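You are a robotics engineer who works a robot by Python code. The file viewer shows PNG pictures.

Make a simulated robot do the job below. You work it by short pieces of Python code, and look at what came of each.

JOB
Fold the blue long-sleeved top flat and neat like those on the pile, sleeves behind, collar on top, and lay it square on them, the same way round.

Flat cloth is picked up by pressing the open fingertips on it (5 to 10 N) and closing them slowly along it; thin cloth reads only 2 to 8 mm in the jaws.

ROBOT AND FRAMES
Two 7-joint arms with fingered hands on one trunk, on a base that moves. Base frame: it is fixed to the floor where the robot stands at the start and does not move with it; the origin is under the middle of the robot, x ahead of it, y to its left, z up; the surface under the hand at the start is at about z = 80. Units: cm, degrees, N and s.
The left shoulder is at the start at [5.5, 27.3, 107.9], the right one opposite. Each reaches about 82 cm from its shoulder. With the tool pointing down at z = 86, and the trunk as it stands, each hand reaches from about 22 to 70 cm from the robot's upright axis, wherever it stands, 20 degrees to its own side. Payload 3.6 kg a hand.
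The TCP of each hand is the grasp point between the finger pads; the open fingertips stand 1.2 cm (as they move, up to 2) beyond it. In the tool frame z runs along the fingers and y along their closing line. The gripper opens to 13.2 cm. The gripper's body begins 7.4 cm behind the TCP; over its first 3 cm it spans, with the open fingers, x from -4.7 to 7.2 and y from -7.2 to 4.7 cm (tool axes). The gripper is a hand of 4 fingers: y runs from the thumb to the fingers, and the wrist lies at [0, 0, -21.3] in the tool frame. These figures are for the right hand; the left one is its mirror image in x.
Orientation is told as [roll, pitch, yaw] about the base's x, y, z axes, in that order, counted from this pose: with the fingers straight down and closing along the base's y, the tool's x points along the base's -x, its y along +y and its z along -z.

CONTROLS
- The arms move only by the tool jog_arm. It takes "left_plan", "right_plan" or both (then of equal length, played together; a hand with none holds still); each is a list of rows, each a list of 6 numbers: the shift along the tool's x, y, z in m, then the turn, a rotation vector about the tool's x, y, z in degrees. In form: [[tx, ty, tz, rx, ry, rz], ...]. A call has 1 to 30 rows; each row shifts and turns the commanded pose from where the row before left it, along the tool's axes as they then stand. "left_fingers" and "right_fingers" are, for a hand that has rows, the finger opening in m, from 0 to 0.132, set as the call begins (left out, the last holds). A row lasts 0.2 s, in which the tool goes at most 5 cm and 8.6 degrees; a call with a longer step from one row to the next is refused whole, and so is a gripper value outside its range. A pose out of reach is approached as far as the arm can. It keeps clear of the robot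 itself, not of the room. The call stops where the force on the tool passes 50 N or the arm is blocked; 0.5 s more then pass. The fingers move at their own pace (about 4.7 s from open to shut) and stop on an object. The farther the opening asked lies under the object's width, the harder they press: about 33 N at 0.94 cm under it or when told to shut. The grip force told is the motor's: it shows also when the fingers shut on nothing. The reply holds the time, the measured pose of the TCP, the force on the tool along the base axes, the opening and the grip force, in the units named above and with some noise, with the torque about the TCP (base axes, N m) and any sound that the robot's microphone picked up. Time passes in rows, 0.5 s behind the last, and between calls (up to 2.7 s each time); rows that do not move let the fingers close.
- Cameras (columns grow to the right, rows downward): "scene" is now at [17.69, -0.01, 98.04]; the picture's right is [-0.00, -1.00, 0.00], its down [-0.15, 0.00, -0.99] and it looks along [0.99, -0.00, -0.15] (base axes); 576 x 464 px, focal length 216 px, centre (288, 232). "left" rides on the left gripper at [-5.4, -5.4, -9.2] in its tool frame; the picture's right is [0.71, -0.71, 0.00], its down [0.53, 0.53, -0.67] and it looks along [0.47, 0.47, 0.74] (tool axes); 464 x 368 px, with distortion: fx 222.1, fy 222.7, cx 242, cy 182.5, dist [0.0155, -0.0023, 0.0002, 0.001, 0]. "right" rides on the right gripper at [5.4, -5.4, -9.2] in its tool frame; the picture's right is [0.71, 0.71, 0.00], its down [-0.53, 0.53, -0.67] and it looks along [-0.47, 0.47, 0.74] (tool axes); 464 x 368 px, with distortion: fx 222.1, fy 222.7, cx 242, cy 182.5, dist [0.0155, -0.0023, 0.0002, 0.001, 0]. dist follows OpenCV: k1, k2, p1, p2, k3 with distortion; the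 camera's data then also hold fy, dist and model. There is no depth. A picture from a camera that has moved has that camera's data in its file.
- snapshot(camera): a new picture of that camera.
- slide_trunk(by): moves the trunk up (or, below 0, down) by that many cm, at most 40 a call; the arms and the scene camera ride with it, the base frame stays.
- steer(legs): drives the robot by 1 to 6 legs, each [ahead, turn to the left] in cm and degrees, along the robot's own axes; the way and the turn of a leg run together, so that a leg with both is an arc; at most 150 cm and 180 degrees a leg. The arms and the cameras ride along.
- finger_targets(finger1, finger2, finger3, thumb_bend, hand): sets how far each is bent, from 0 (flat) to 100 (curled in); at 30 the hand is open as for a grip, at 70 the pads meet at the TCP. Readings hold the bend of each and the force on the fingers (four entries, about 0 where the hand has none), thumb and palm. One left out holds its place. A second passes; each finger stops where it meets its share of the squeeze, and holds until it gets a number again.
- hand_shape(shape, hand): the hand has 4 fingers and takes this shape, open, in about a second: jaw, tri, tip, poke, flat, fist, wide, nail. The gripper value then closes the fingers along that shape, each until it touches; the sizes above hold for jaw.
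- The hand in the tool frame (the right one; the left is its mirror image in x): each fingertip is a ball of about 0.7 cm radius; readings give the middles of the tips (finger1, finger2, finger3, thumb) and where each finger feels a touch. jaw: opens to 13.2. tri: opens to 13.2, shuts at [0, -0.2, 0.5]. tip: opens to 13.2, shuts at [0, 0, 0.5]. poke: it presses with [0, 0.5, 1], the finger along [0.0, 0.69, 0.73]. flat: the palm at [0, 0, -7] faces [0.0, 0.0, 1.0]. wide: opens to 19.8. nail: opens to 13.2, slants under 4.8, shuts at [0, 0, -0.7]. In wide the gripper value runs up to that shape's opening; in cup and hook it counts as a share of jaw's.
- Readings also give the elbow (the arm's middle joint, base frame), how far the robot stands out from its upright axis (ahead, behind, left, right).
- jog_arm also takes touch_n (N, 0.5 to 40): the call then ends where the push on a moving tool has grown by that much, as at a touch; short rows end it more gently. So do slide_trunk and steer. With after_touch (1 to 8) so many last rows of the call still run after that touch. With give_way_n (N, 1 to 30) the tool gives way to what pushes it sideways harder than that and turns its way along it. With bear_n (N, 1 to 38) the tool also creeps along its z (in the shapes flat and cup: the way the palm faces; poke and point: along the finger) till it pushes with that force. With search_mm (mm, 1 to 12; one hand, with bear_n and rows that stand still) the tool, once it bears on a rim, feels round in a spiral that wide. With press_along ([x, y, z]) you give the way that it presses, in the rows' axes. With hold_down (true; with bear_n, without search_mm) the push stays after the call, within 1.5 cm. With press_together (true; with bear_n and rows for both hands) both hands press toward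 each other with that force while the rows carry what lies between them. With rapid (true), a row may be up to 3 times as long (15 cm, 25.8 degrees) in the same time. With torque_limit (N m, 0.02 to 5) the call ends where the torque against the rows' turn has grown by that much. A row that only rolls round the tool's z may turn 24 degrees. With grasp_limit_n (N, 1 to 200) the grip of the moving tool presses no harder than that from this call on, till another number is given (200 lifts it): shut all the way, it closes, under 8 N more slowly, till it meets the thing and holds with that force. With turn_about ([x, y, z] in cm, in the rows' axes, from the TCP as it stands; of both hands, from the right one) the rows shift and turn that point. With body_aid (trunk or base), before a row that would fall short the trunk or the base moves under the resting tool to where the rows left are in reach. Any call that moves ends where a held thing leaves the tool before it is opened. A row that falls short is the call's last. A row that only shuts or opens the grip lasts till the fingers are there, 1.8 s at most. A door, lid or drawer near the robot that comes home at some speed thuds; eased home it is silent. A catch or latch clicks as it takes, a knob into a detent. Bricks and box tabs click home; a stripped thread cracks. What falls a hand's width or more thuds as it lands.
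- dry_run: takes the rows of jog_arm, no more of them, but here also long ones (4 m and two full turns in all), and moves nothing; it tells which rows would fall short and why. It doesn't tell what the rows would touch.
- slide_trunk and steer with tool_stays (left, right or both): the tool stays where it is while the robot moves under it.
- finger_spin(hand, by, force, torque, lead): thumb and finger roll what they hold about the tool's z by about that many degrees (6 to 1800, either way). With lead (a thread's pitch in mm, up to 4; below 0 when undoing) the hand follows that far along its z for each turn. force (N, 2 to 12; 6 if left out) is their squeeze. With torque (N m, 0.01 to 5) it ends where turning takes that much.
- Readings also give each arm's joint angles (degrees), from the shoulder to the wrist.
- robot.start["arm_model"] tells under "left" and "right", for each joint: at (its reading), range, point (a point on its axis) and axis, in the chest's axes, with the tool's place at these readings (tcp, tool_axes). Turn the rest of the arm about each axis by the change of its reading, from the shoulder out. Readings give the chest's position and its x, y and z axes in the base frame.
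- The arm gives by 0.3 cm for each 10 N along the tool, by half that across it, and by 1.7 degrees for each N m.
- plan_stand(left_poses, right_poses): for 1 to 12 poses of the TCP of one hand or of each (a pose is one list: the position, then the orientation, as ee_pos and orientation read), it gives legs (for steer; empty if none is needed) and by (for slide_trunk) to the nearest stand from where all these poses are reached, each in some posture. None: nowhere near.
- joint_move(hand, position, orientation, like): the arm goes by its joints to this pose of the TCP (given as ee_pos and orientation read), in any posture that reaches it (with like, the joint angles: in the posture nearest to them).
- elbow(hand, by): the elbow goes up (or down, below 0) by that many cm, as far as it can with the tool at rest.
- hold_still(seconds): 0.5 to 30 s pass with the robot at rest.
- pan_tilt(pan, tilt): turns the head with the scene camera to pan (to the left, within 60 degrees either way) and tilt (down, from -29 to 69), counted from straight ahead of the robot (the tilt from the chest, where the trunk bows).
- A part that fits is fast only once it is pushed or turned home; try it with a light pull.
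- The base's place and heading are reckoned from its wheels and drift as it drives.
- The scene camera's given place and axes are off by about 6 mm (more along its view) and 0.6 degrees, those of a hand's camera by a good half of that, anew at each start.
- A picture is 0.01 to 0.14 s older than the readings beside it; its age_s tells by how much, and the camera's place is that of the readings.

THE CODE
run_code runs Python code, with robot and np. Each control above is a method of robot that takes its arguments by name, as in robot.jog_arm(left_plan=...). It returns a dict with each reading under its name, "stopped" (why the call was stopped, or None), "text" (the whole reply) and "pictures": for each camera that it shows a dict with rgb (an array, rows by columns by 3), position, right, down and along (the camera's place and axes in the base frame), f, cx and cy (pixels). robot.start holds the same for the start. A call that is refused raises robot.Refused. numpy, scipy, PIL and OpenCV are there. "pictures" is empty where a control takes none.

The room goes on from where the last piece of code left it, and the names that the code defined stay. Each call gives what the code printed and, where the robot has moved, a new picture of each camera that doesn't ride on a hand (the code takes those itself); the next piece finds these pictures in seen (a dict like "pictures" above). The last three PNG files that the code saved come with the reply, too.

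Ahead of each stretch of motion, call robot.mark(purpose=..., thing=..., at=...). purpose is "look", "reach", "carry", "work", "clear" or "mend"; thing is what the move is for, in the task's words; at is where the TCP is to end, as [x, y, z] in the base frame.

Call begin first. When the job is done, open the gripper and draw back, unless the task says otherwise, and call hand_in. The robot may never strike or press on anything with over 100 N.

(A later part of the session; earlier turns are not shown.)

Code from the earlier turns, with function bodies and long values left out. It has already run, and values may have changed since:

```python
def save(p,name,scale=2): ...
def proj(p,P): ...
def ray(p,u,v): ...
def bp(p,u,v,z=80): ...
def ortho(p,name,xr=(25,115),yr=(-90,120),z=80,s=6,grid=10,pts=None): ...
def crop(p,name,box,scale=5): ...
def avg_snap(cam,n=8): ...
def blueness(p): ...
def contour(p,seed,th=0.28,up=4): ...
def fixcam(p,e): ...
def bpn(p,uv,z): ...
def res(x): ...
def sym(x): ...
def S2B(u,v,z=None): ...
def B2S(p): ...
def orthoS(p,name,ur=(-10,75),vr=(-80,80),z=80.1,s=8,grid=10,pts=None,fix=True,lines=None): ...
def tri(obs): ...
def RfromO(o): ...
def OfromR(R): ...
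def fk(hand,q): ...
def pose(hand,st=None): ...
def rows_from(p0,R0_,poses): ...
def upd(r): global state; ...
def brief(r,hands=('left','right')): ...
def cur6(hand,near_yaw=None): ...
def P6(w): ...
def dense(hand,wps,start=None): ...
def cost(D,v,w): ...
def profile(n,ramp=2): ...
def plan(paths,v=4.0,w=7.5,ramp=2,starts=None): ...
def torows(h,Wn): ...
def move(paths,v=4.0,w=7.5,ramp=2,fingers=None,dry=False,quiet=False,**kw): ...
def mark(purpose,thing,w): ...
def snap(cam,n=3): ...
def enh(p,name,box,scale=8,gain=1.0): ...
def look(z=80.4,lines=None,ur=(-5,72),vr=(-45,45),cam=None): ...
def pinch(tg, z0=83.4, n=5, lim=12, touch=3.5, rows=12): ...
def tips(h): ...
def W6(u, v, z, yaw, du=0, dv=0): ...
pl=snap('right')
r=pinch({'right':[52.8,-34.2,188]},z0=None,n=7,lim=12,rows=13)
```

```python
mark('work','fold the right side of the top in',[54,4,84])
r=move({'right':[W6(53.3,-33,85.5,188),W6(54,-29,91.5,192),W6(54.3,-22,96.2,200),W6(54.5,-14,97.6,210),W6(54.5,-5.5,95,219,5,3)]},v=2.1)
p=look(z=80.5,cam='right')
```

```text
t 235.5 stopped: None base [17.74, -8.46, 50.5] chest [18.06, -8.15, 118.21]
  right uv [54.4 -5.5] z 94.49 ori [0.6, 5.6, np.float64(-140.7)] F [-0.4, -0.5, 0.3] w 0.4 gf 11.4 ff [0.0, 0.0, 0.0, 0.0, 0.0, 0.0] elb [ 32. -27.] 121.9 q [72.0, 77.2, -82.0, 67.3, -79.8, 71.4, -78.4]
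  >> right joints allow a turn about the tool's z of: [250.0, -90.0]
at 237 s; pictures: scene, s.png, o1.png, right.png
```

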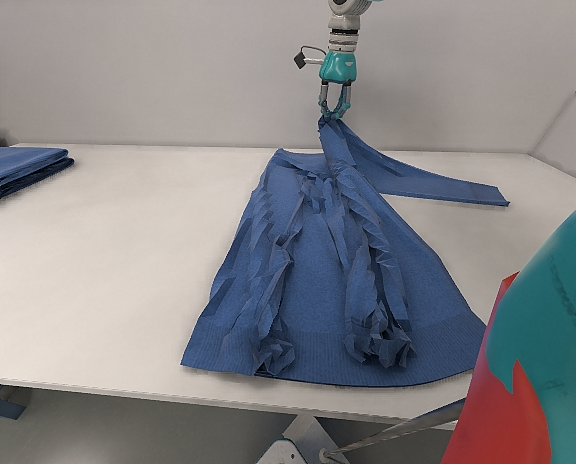

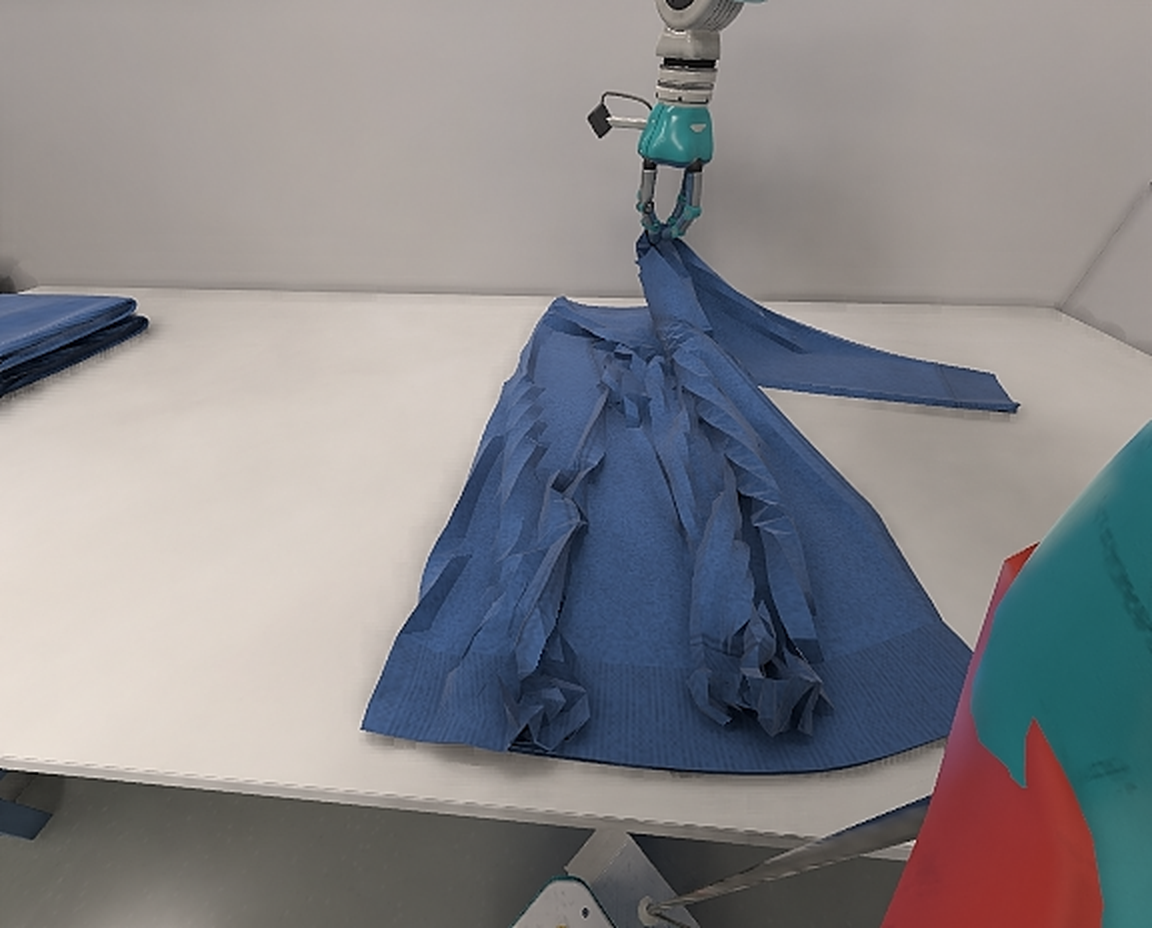

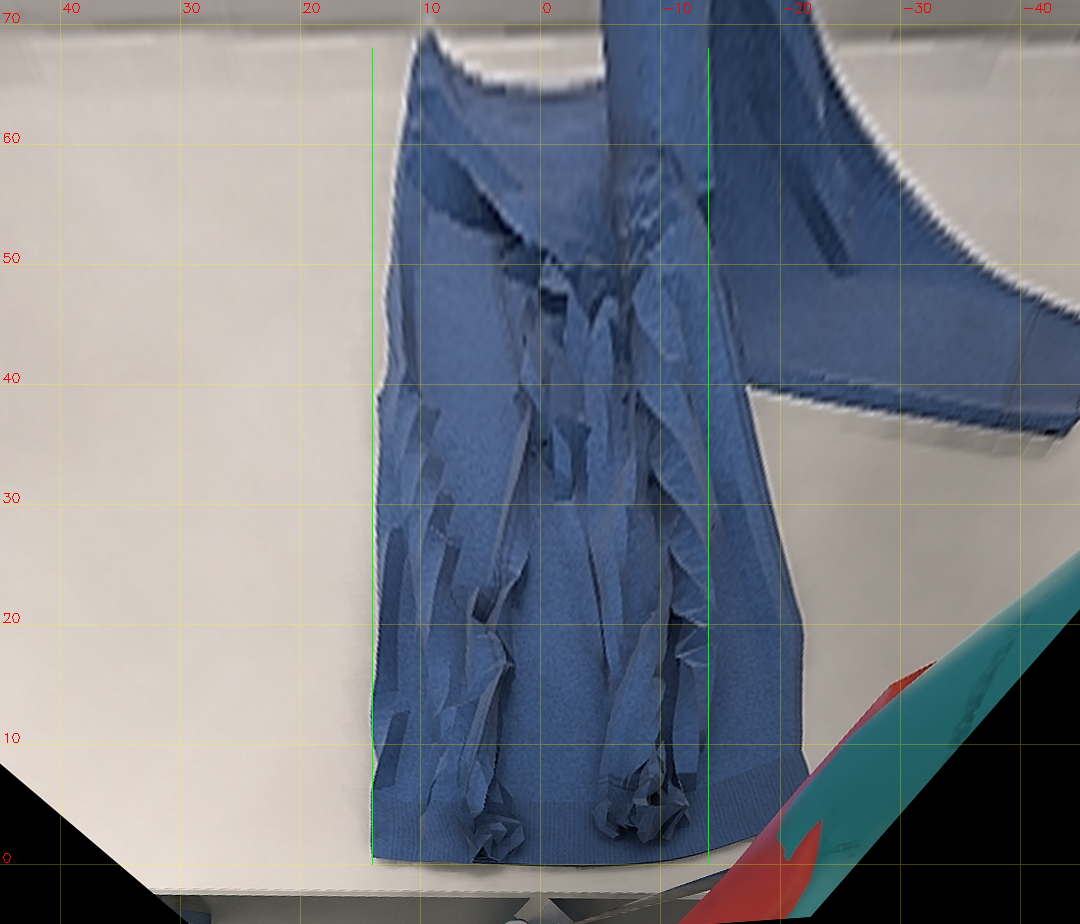

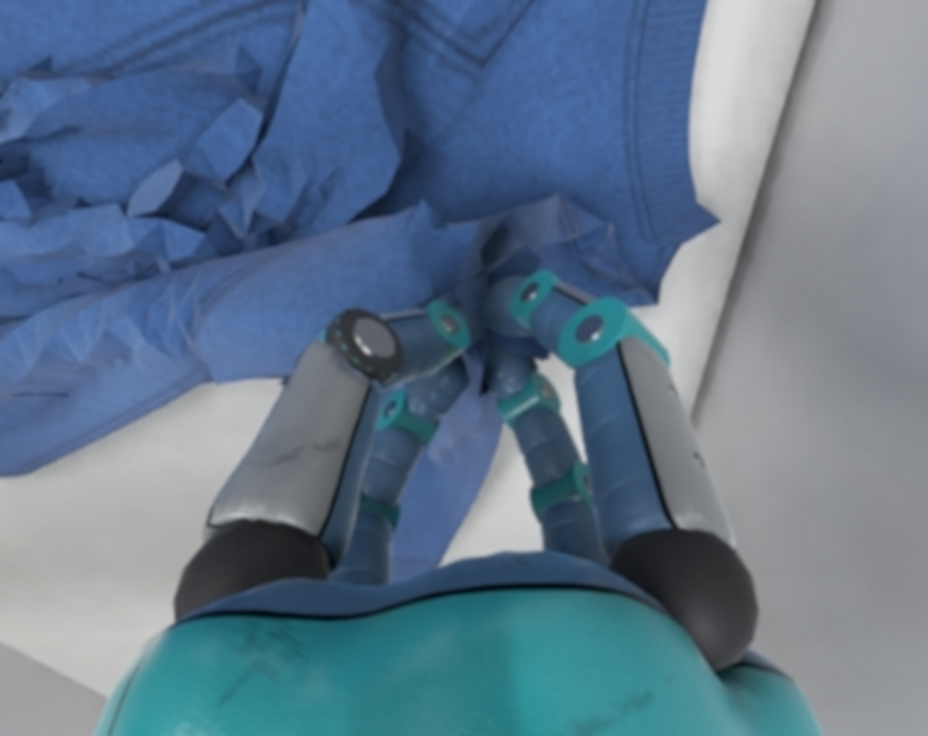

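```python
pl=snap('right',4); print('far end',B2S(bp(pl,658/2,302/2,80.8)),'collar tip',B2S(bp(pl,720/2,222/2,80.6)))
wp={'right':[W6(54.5,-0.5,90.5,224,11,6),W6(54.3,2.5,86.5,226,15,8)]}
if move(wp,v=1.6,dry=True):
    r=move(wp,v=1.6); p=look(z=80.6); pl=snap('right',4); orthoS(pl,'o2.png',ur=(30,72),vr=(-30,16),s=20,z=80.8,grid=5,lines=[[(0,-14),(68,-14)]])
```

```text
far end [ 65.64210742 -13.83241387] collar tip [68.53746096 -9.1958665 ]
10 rows: every row is in reach
t 240.5 stopped: None base [17.74, -8.46, 50.5] chest [18.06, -8.14, 118.21]
  right uv [54.3  2.5] z 86.41 ori [5.3, 15.8, np.float64(-134.2)] F [0.3, -0.8, 0.5] w 0.4 gf 11.9 ff [0.0, 0.0, 0.0, 0.0, 0.1, 0.1] elb [ 33. -22.] 117.4 q [67.4, 66.2, -84.3, 67.3, -93.3, 54.4, -69.6]
  >> right joints allow a turn about the tool's z of: [240.0, -100.0]
at 243 s; pictures: scene, s.png, o1.png, o2.png
```

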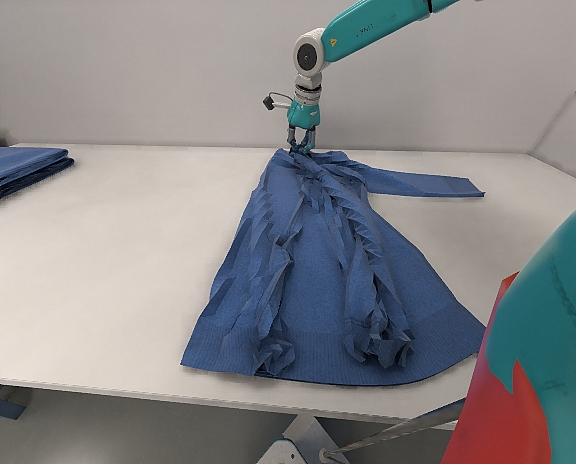

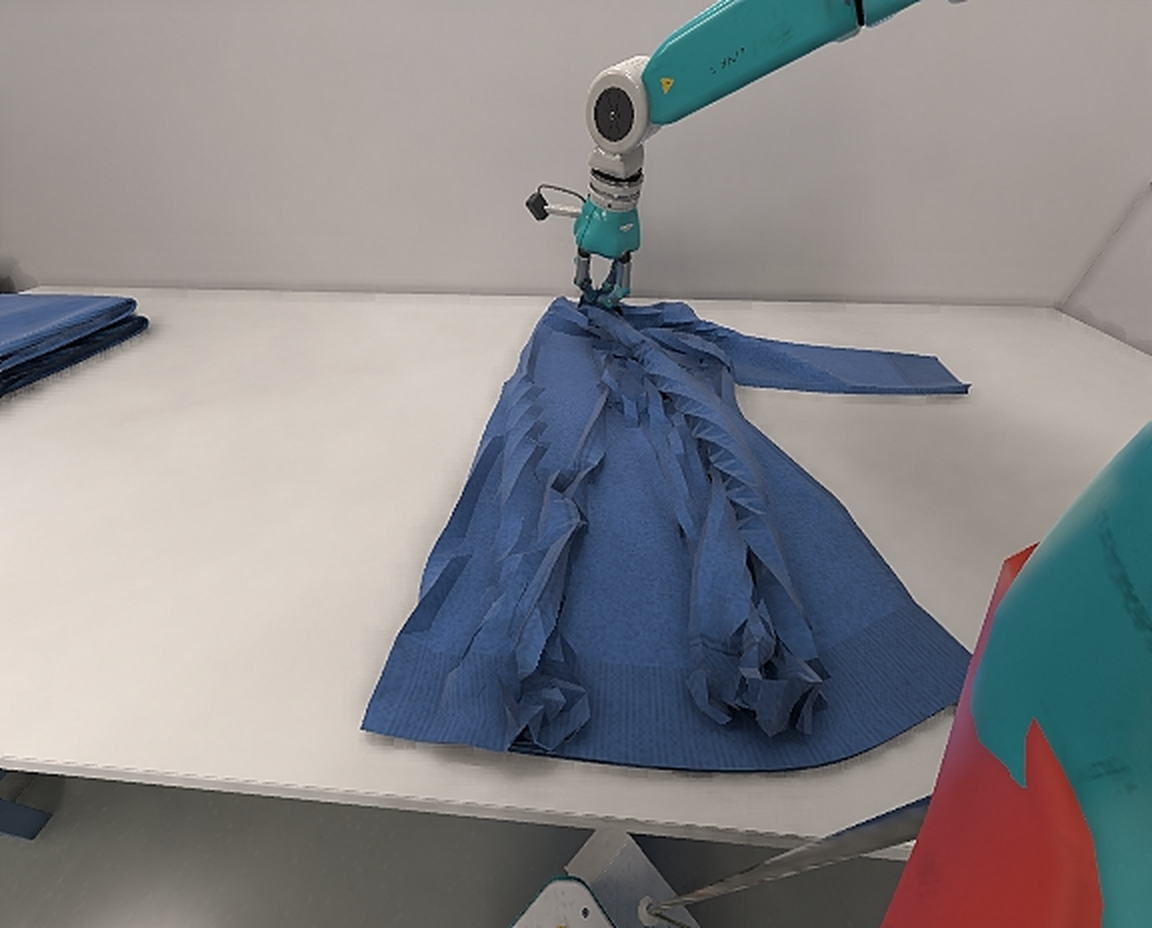

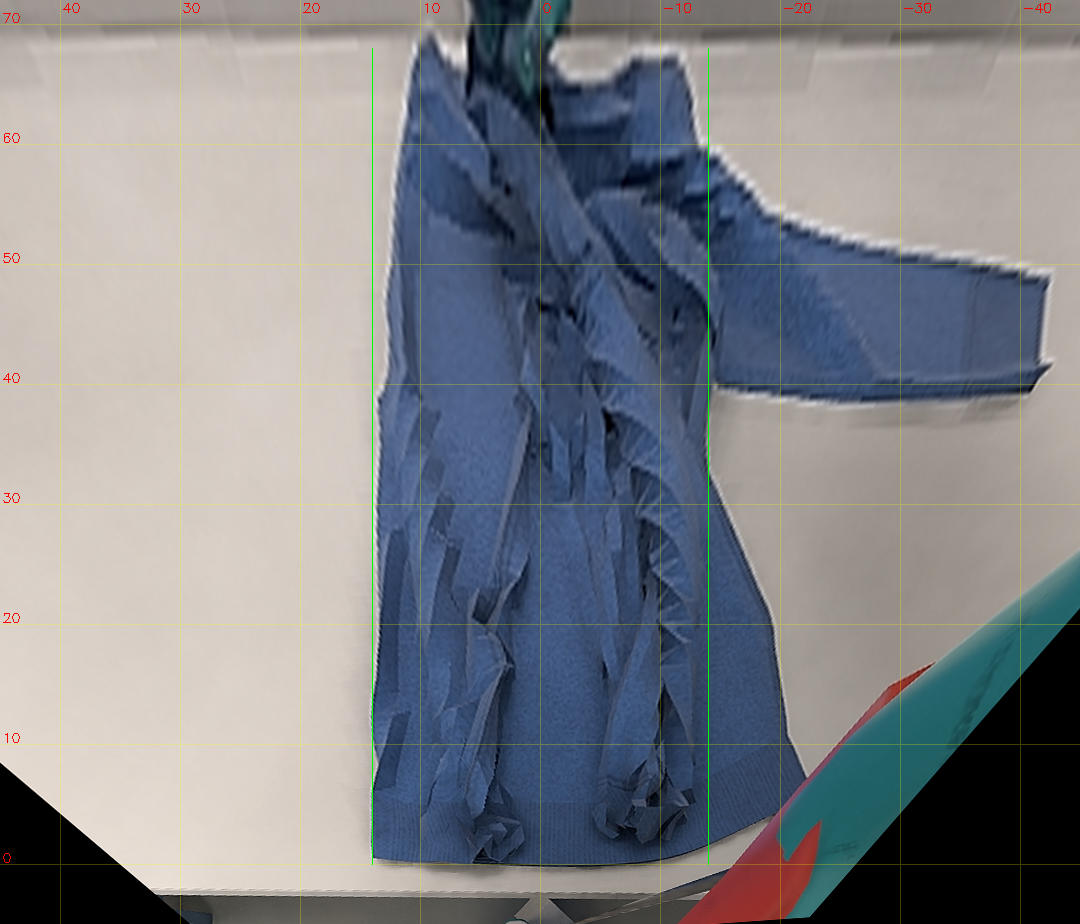

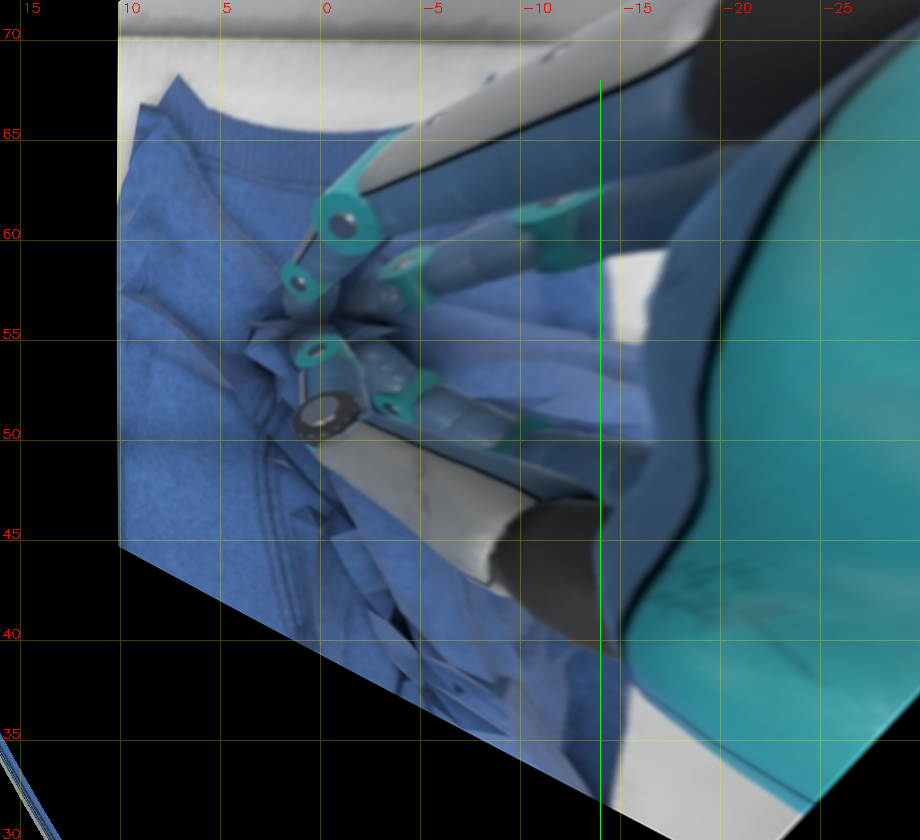

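```python
r=move({'right':[W6(54.3,2.8,84.3,226,15,8)]},v=1.2,ramp=1,quiet=True)
mark('clear','root of the right sleeve',[53,0,93])
r=upd(robot.jog_arm(right_plan=[[0,0,0,0,0,0]]*8,right_fingers=0.05))
r=move({'right':[W6(53.5,2,89,226,14,7),W6(51,-8,96,225,6,3)]},v=3,quiet=True)
p=look(z=80.7)
mark('reach','right sleeve cuff',[45,-39,81])
wp={'right':[W6(47,-28,94,225),W6(45.2,-38.5,85.5,225)]}
if move(wp,dry=True):
    r=move(wp)
    pl=snap('right'); orthoS(pl,'o2.png',ur=(32,58),vr=(-54,-24),s=28,z=80.6,grid=5,pts=tips('right'))
```

```text
11 rows: every row is in reach
t 252.8 stopped: None base [17.74, -8.46, 50.5] chest [18.04, -8.17, 118.21]
  right uv [ 45.2 -38.5] z 85.48 ori [-0.1, 0.0, np.float64(-135.0)] F [-0.5, -0.1, 0.6] w 5.12 gf 0.0 ff [0.0, 0.1, 0.0, 0.1, 0.0, 0.0] elb [ 24. -42.] 126.69 q [45.5, 109.3, -98.0, 84.6, -55.4, 43.6, -119.6]
  >> right joints allow a turn about the tool's z of: [290.0, -50.0]
at 253 s; pictures: scene, s.png, o1.png, o2.png
```

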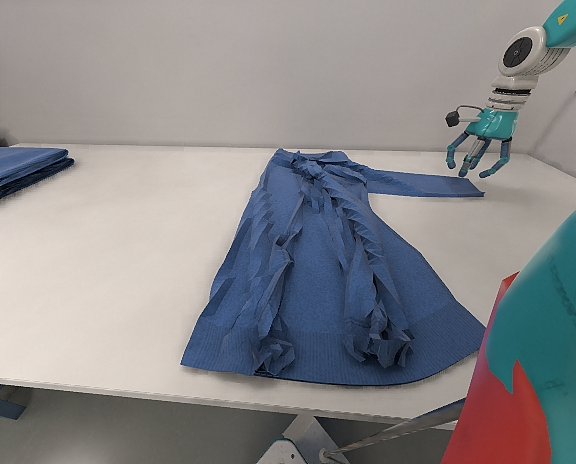

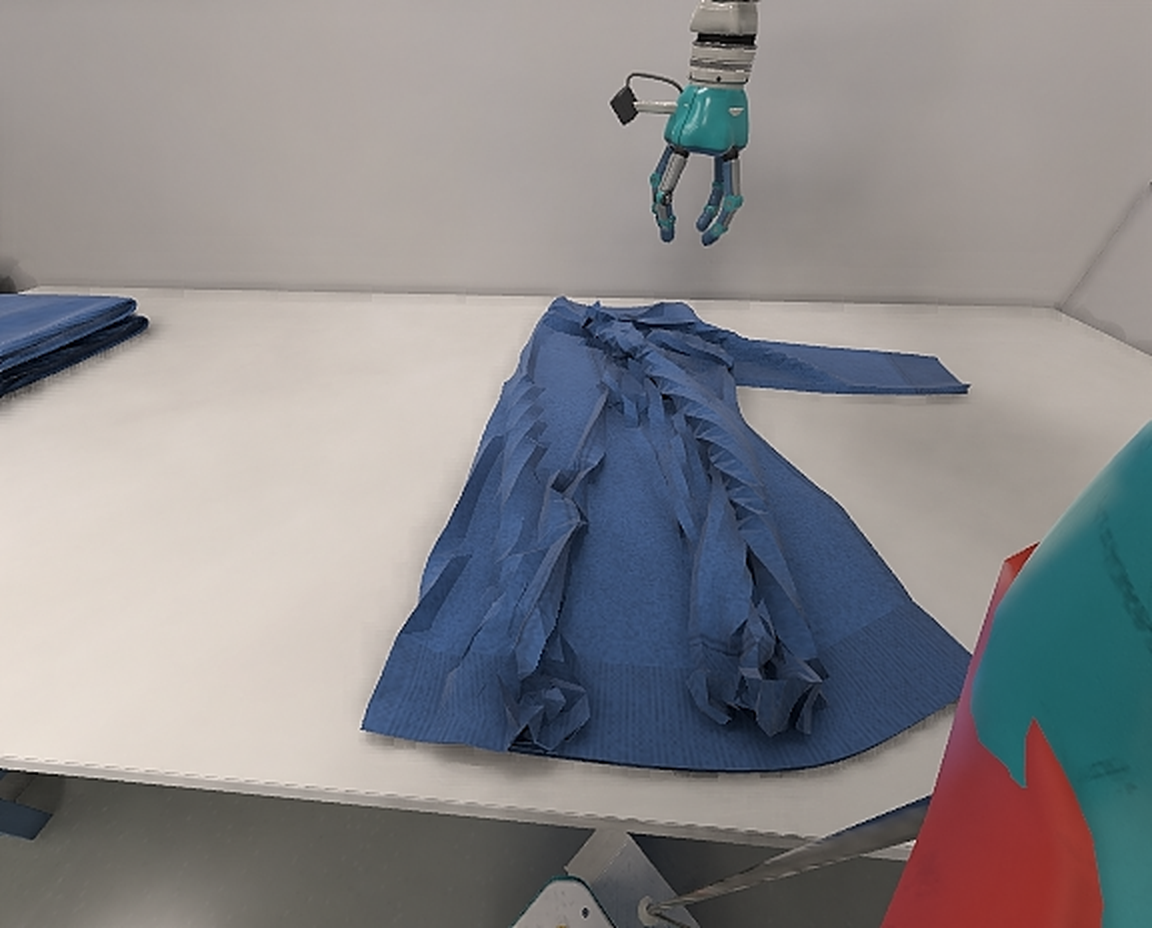

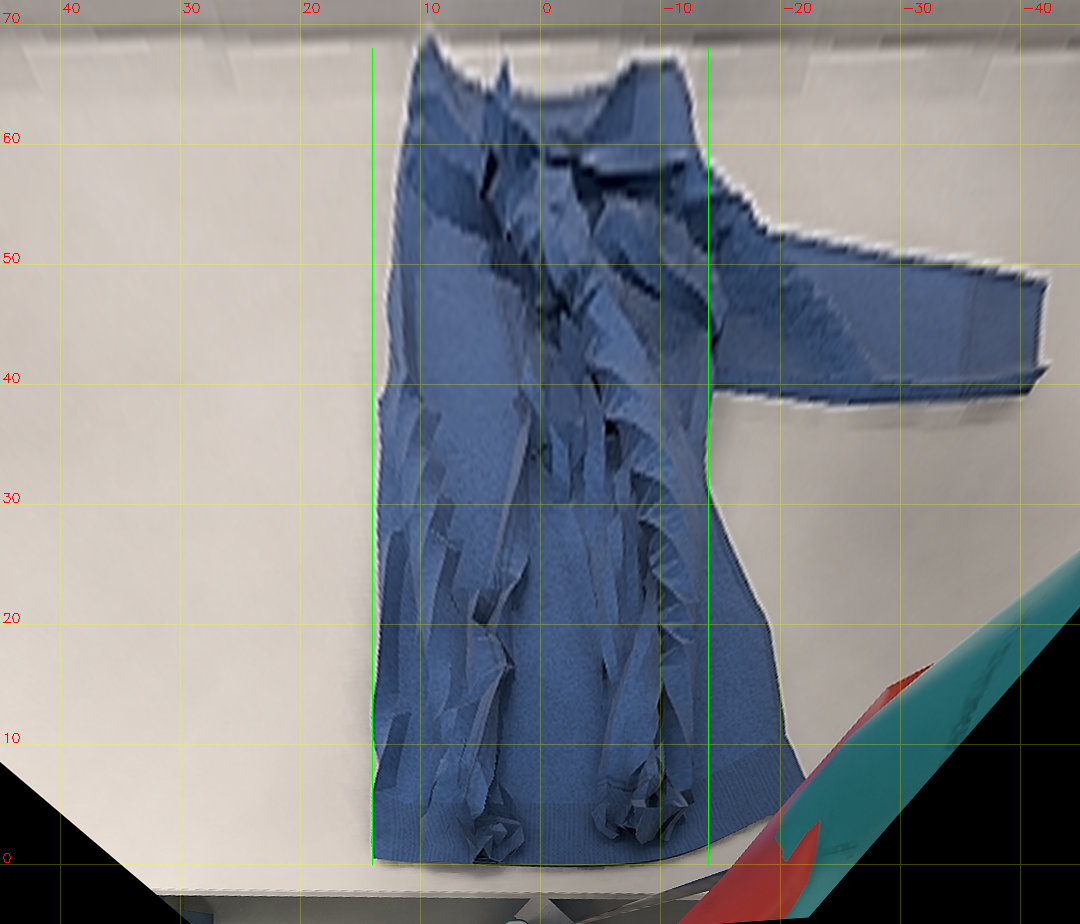

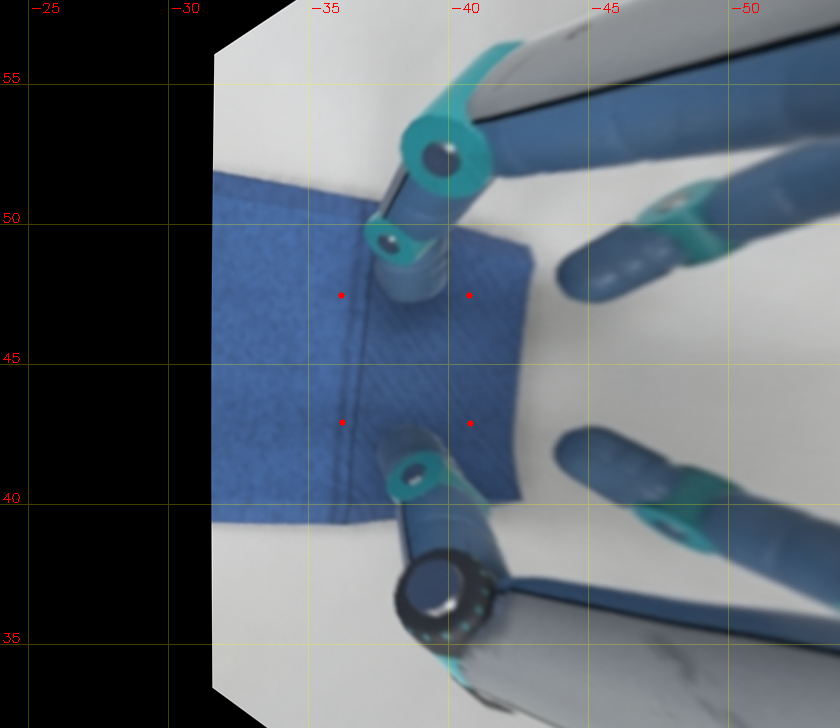

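```python
ps=snap('scene',12); enh(ps,'c1.png',(280,140,430,260),8); crop(ps,'c2.png',(280,140,430,260),8)
```

```text
at 253 s; pictures: c1.png, c2.png
```

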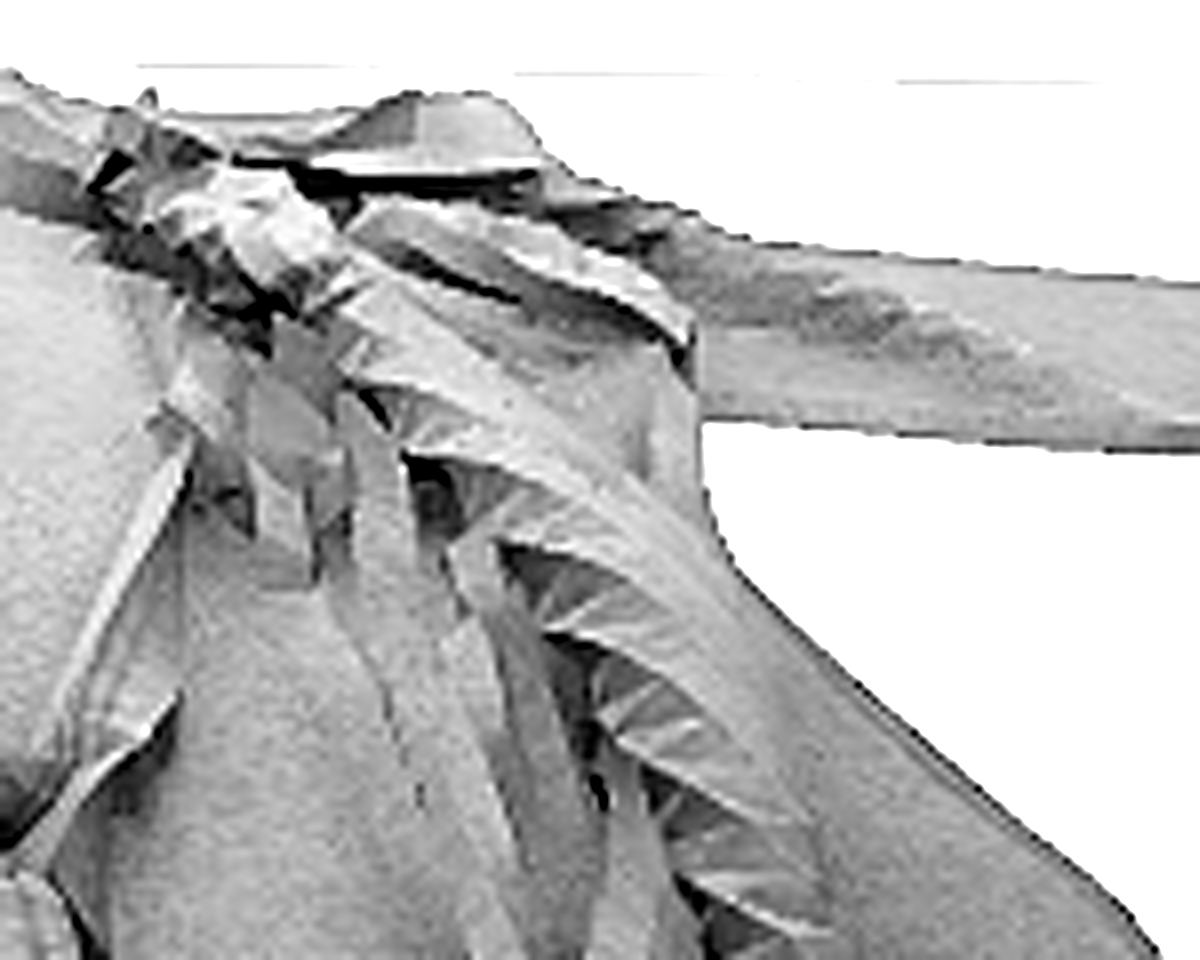

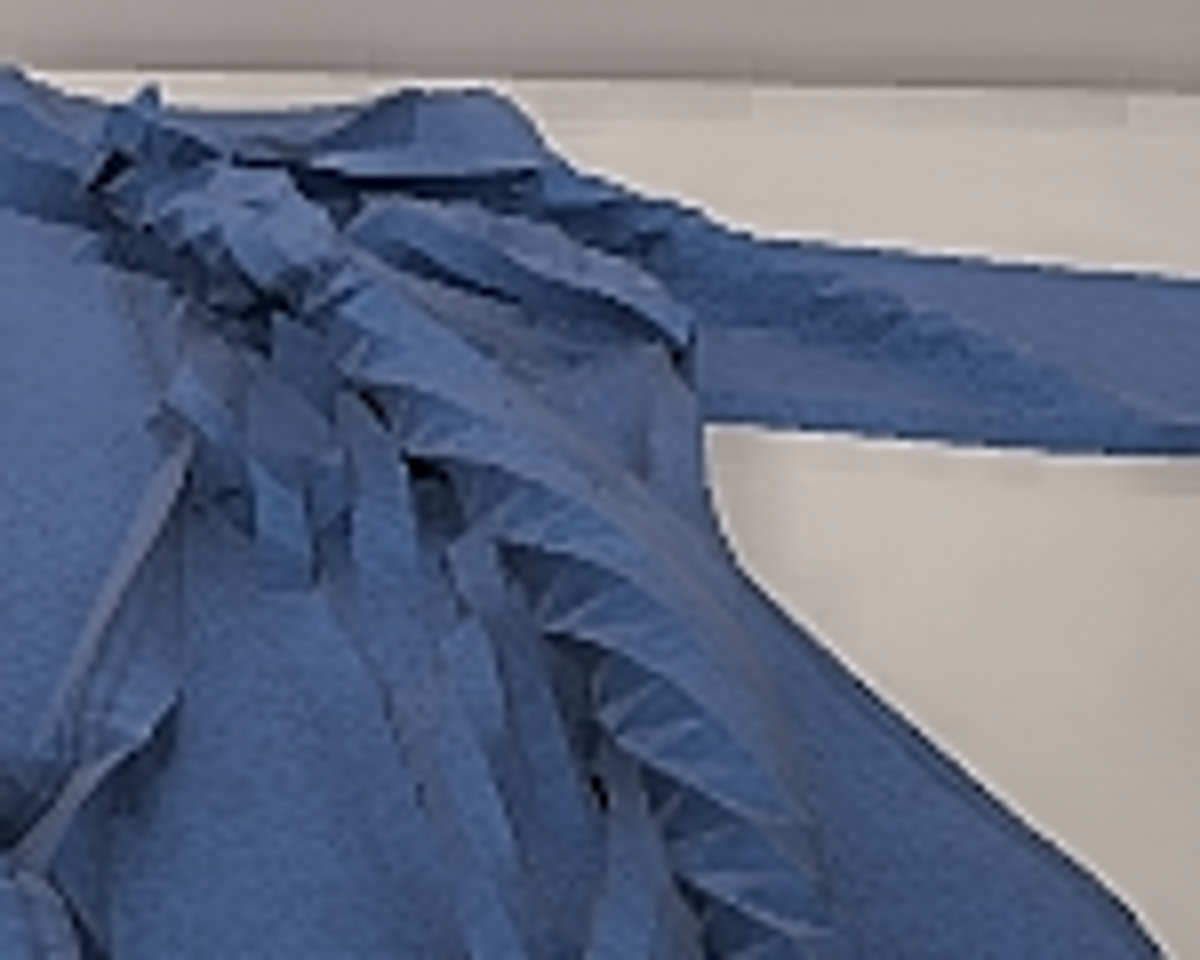

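```python
r=pinch({'right':[45.0,-39.0,225]},z0=82.9,n=7,lim=12,rows=13)
save(snap('right'),'right.png')
wp={'right':[W6(45,-38,86,225),W6(44,-32,98,222),W6(42,-20,110,215),W6(39,-5,116,205,10,5)]}
ok=move(wp,v=3,dry=True)
move({'right':wp['right']+[W6(33,12,114,190,10,15),W6(27,26,105,175,10,20),W6(16,14,98,155,0,10),W6(4,8,83.5,135,-6,5)]},v=3,dry=True)
```

```text
touch [('right', 81.87, [-0.7, -0.4, 1.9])] stopped in row 6 (right hand): the force on the tool changed by as much as was asked; the commanded pose now lies on the row's line, as far along as the tool got
t 260.6 stopped: None base [17.74, -8.46, 50.5] chest [17.98, -8.15, 118.22]
  right uv [ 45.  -38.9] z 81.9 ori [0.0, 0.1, np.float64(-135.0)] F [0.0, -0.9, 6.9] w 0.05 gf 11.9 ff [0.0, 0.0, 0.1, 0.0, 0.0, 0.0] elb [ 25. -41.] 124.6 q [41.8, 104.7, -99.2, 81.4, -52.3, 38.9, -122.1]
  >> right joints allow a turn about the tool's z of: [300.0, -50.0]
[[1.19, -0.07, 0.57], [-0.02, 0.86, 0.64], [-1.13, 0.04, 0.56], [0.01, -0.55, 0.62]] [67.0, 68.0, 67.0, 70.0]
20 rows: every row is in reach
44 rows: every row is in reach
at 261 s; pictures: scene, right.png
```

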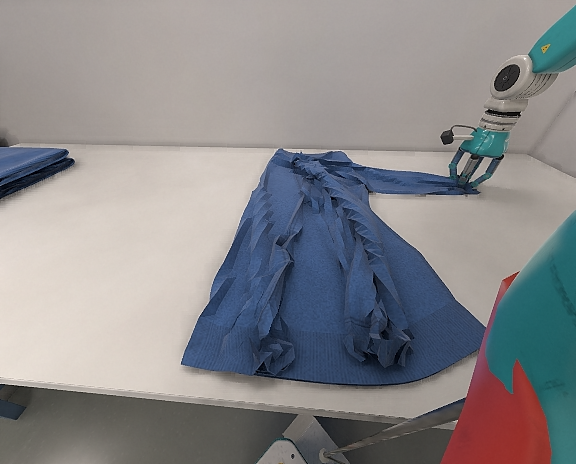

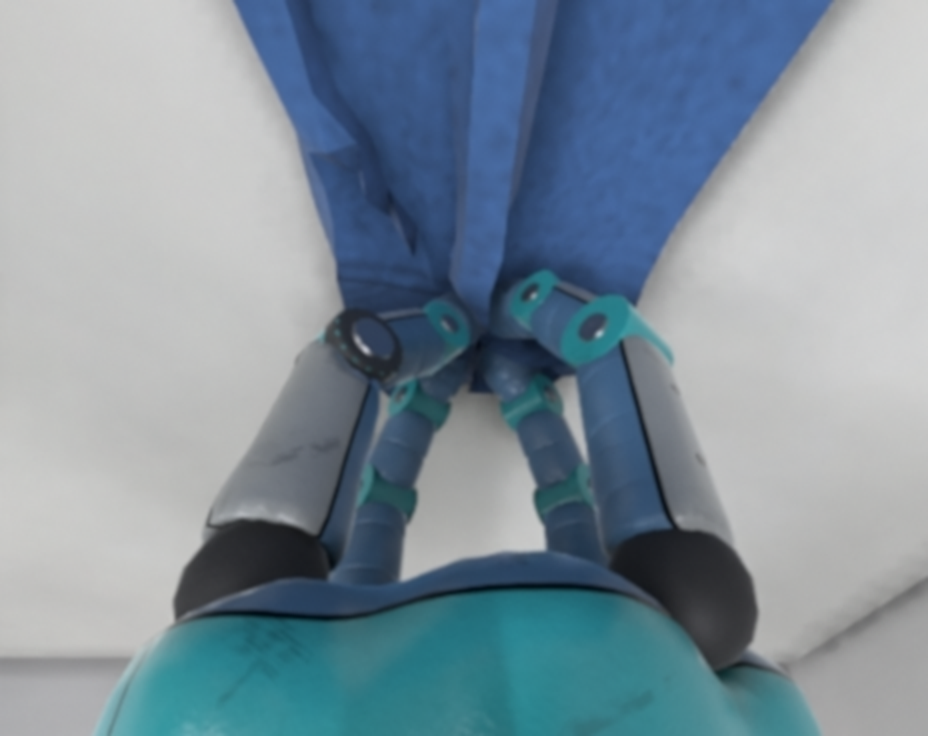

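```python
mark('work','lay the right sleeve down the back',[4,8,83.5])
r=move({'right':[W6(45,-38.3,85,225),W6(44.6,-36,90,224)]},v=1.8); print(r['right_fingertips'])
save(snap('right'),'right.png'); crop(snap('scene'),'c1.png',(360,90,520,210),6)
```

```text
t 262.3 stopped: None base [17.74, -8.46, 50.5] chest [18.05, -8.16, 118.21]
  right uv [ 44.6 -36. ] z 89.65 ori [-0.1, -0.5, np.float64(-136.0)] F [-0.4, -0.1, -0.2] w 0.05 gf 11.5 ff [0.0, 0.0, 0.1, 0.0, 0.1, 0.0] elb [ 23. -43.] 128.7 q [47.4, 114.2, -91.7, 91.3, -61.9, 50.1, -110.5]
  >> right joints allow a turn about the tool's z of: [280.0, -60.0]
[[1.19, -0.07, 0.57], [-0.02, 0.86, 0.64], [-0.92, -0.04, 0.61], [0.01, -0.55, 0.62]]
at 262 s; pictures: scene, right.png, c1.png
```

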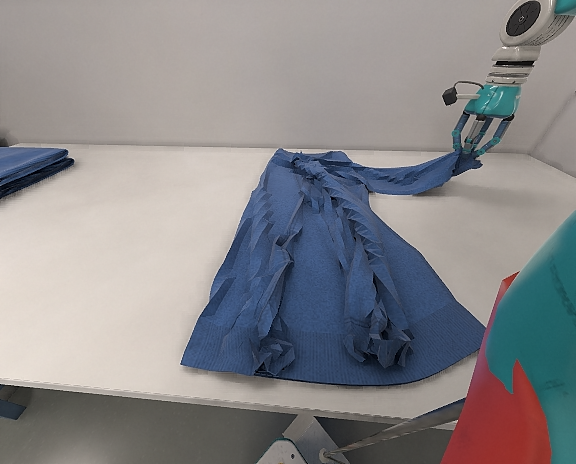

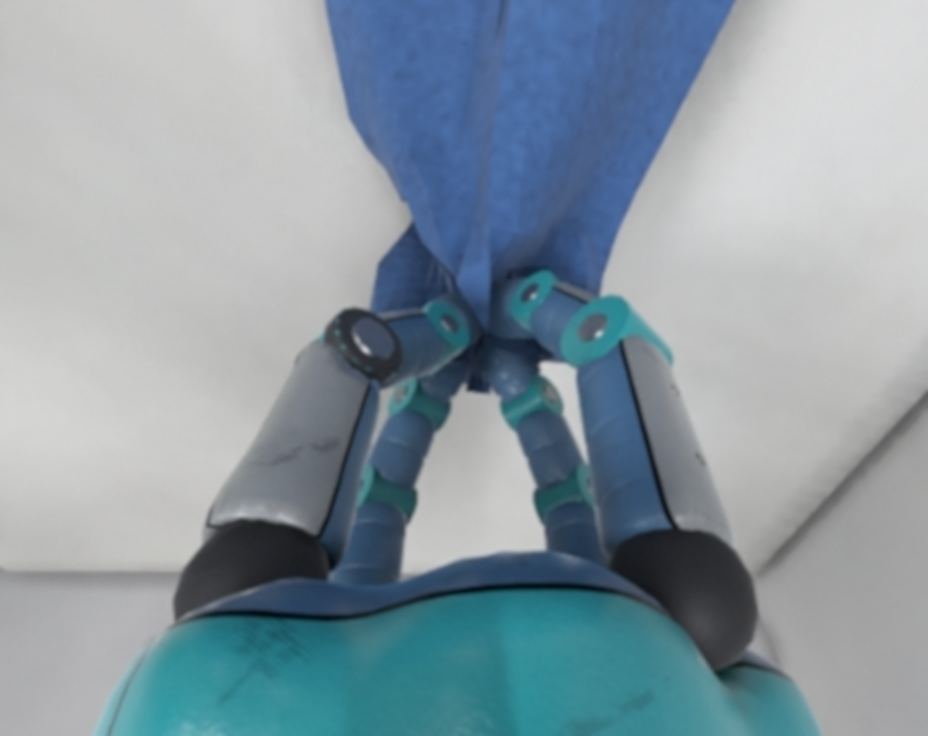

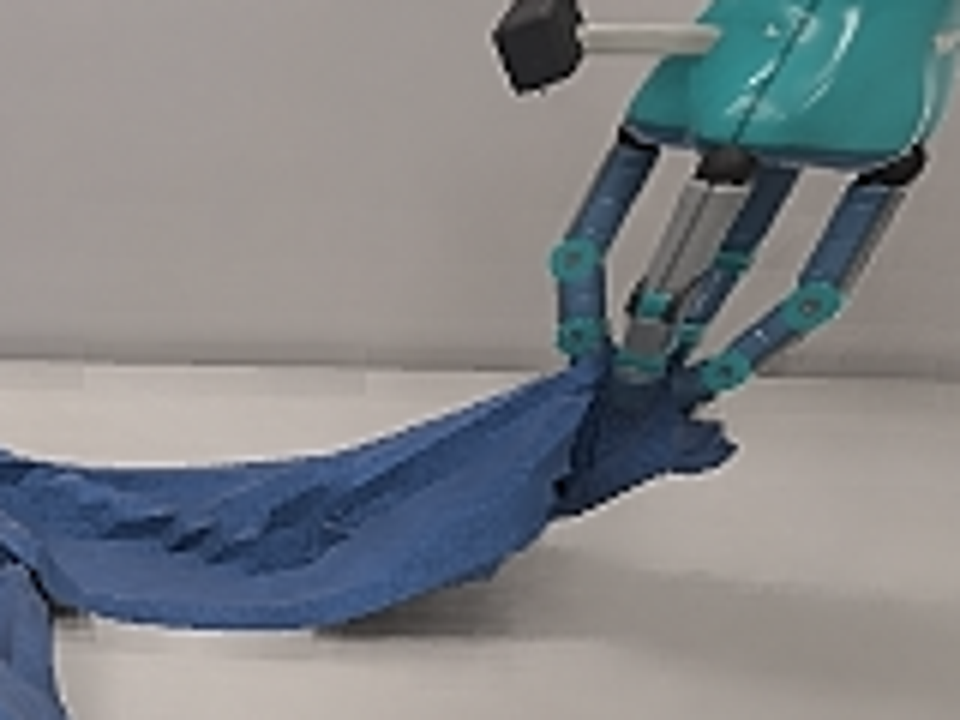

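```python
r=move({'right':[W6(44,-31,99,222),W6(42,-20,110,215),W6(39,-5,116,205,10,5),W6(34,10,114.5,192,10,15)]},v=2.6)
p=look(z=80.7)
```

```text
t 267.8 stopped: None base [17.74, -8.46, 50.5] chest [18.08, -8.12, 118.11]
  right uv [33.9  9.9] z 114.58 ori [-12.5, 13.2, np.float64(-168.1)] F [0.5, -0.5, 0.3] w 0.07 gf 12.3 ff [0.1, 0.1, 0.1, 0.1, 0.1, 0.1] elb [ 32. -23.] 126.0 q [82.7, 72.9, -53.2, 105.1, -87.6, 93.4, -5.2]
  >> right joints allow a turn about the tool's z of: [170.0, -160.0]
at 268 s; pictures: scene, s.png, o1.png
```

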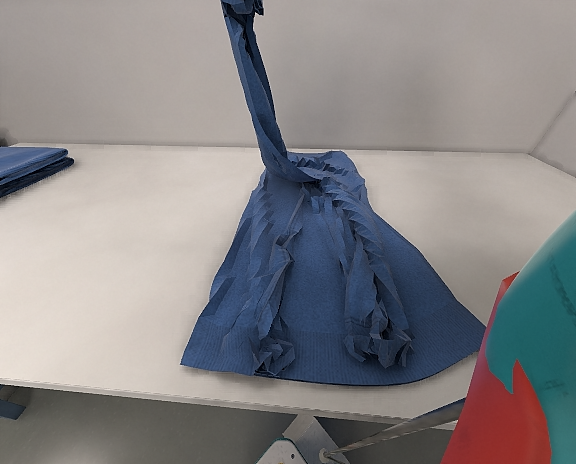

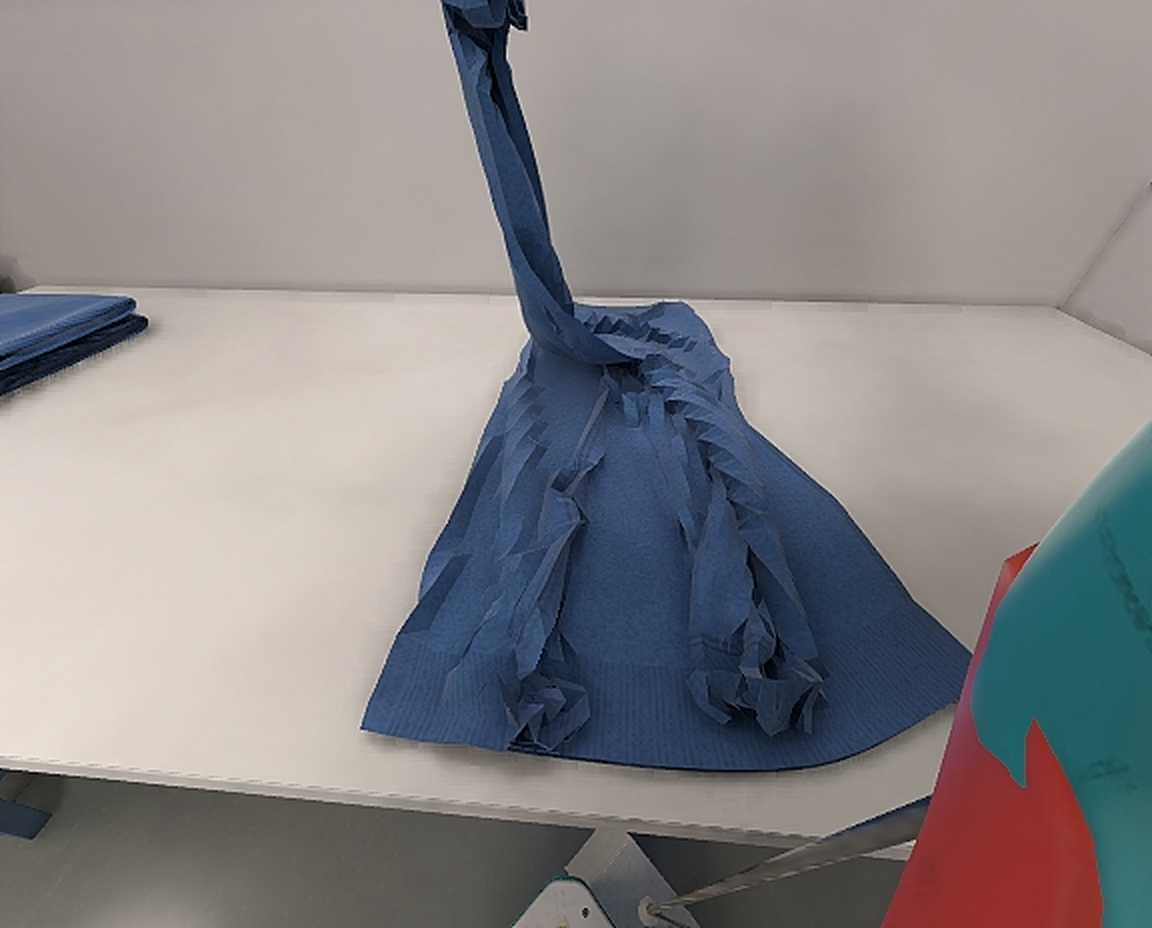

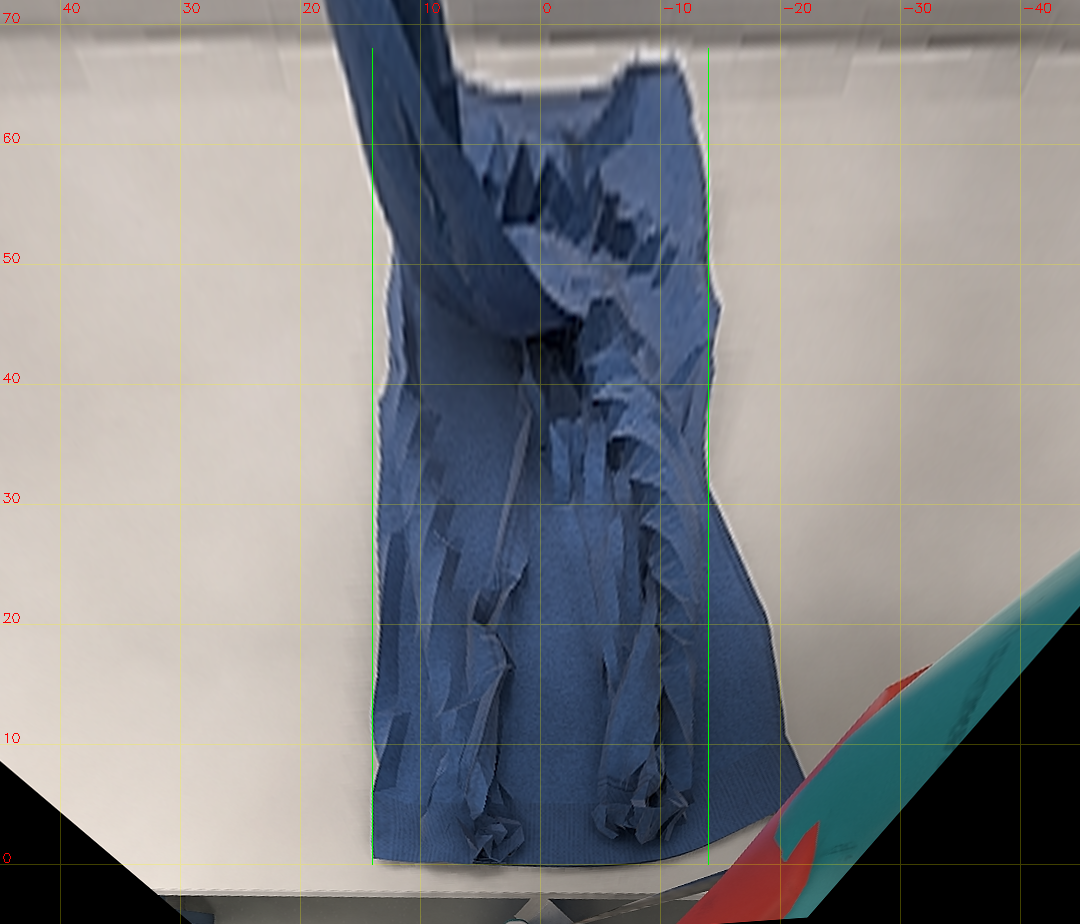

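```python
wp={'right':[W6(25,9.5,105,172,6,10),W6(14,8.8,94.5,152,0,4),W6(7,8.4,87,139,-5,0)]}
if move({'right':wp['right']+[W6(4.2,8.3,83.6,135,-6,0)]},v=2.4,dry=True):
    r=move(wp,v=2.4); p=look(z=80.7,cam='right')
```

```text
20 rows: every row is in reach
t 272.6 stopped: None base [17.74, -8.46, 50.5] chest [18.07, -8.14, 118.25]
  right uv [7.  8.3] z 87.04 ori [3.2, -3.9, np.float64(139.4)] F [-0.6, -0.6, 0.0] w 0.07 gf 12.8 ff [0.0, 0.1, 0.0, 0.0, 0.0, 0.1] elb [ 30. -12.] 109.51 q [62.4, 41.7, -74.4, 126.1, -108.4, 85.9, 92.1]
  >> right joints allow a turn about the tool's z of: [90.0, -270.0]
at 274 s; pictures: scene, s.png, o1.png, right.png
```

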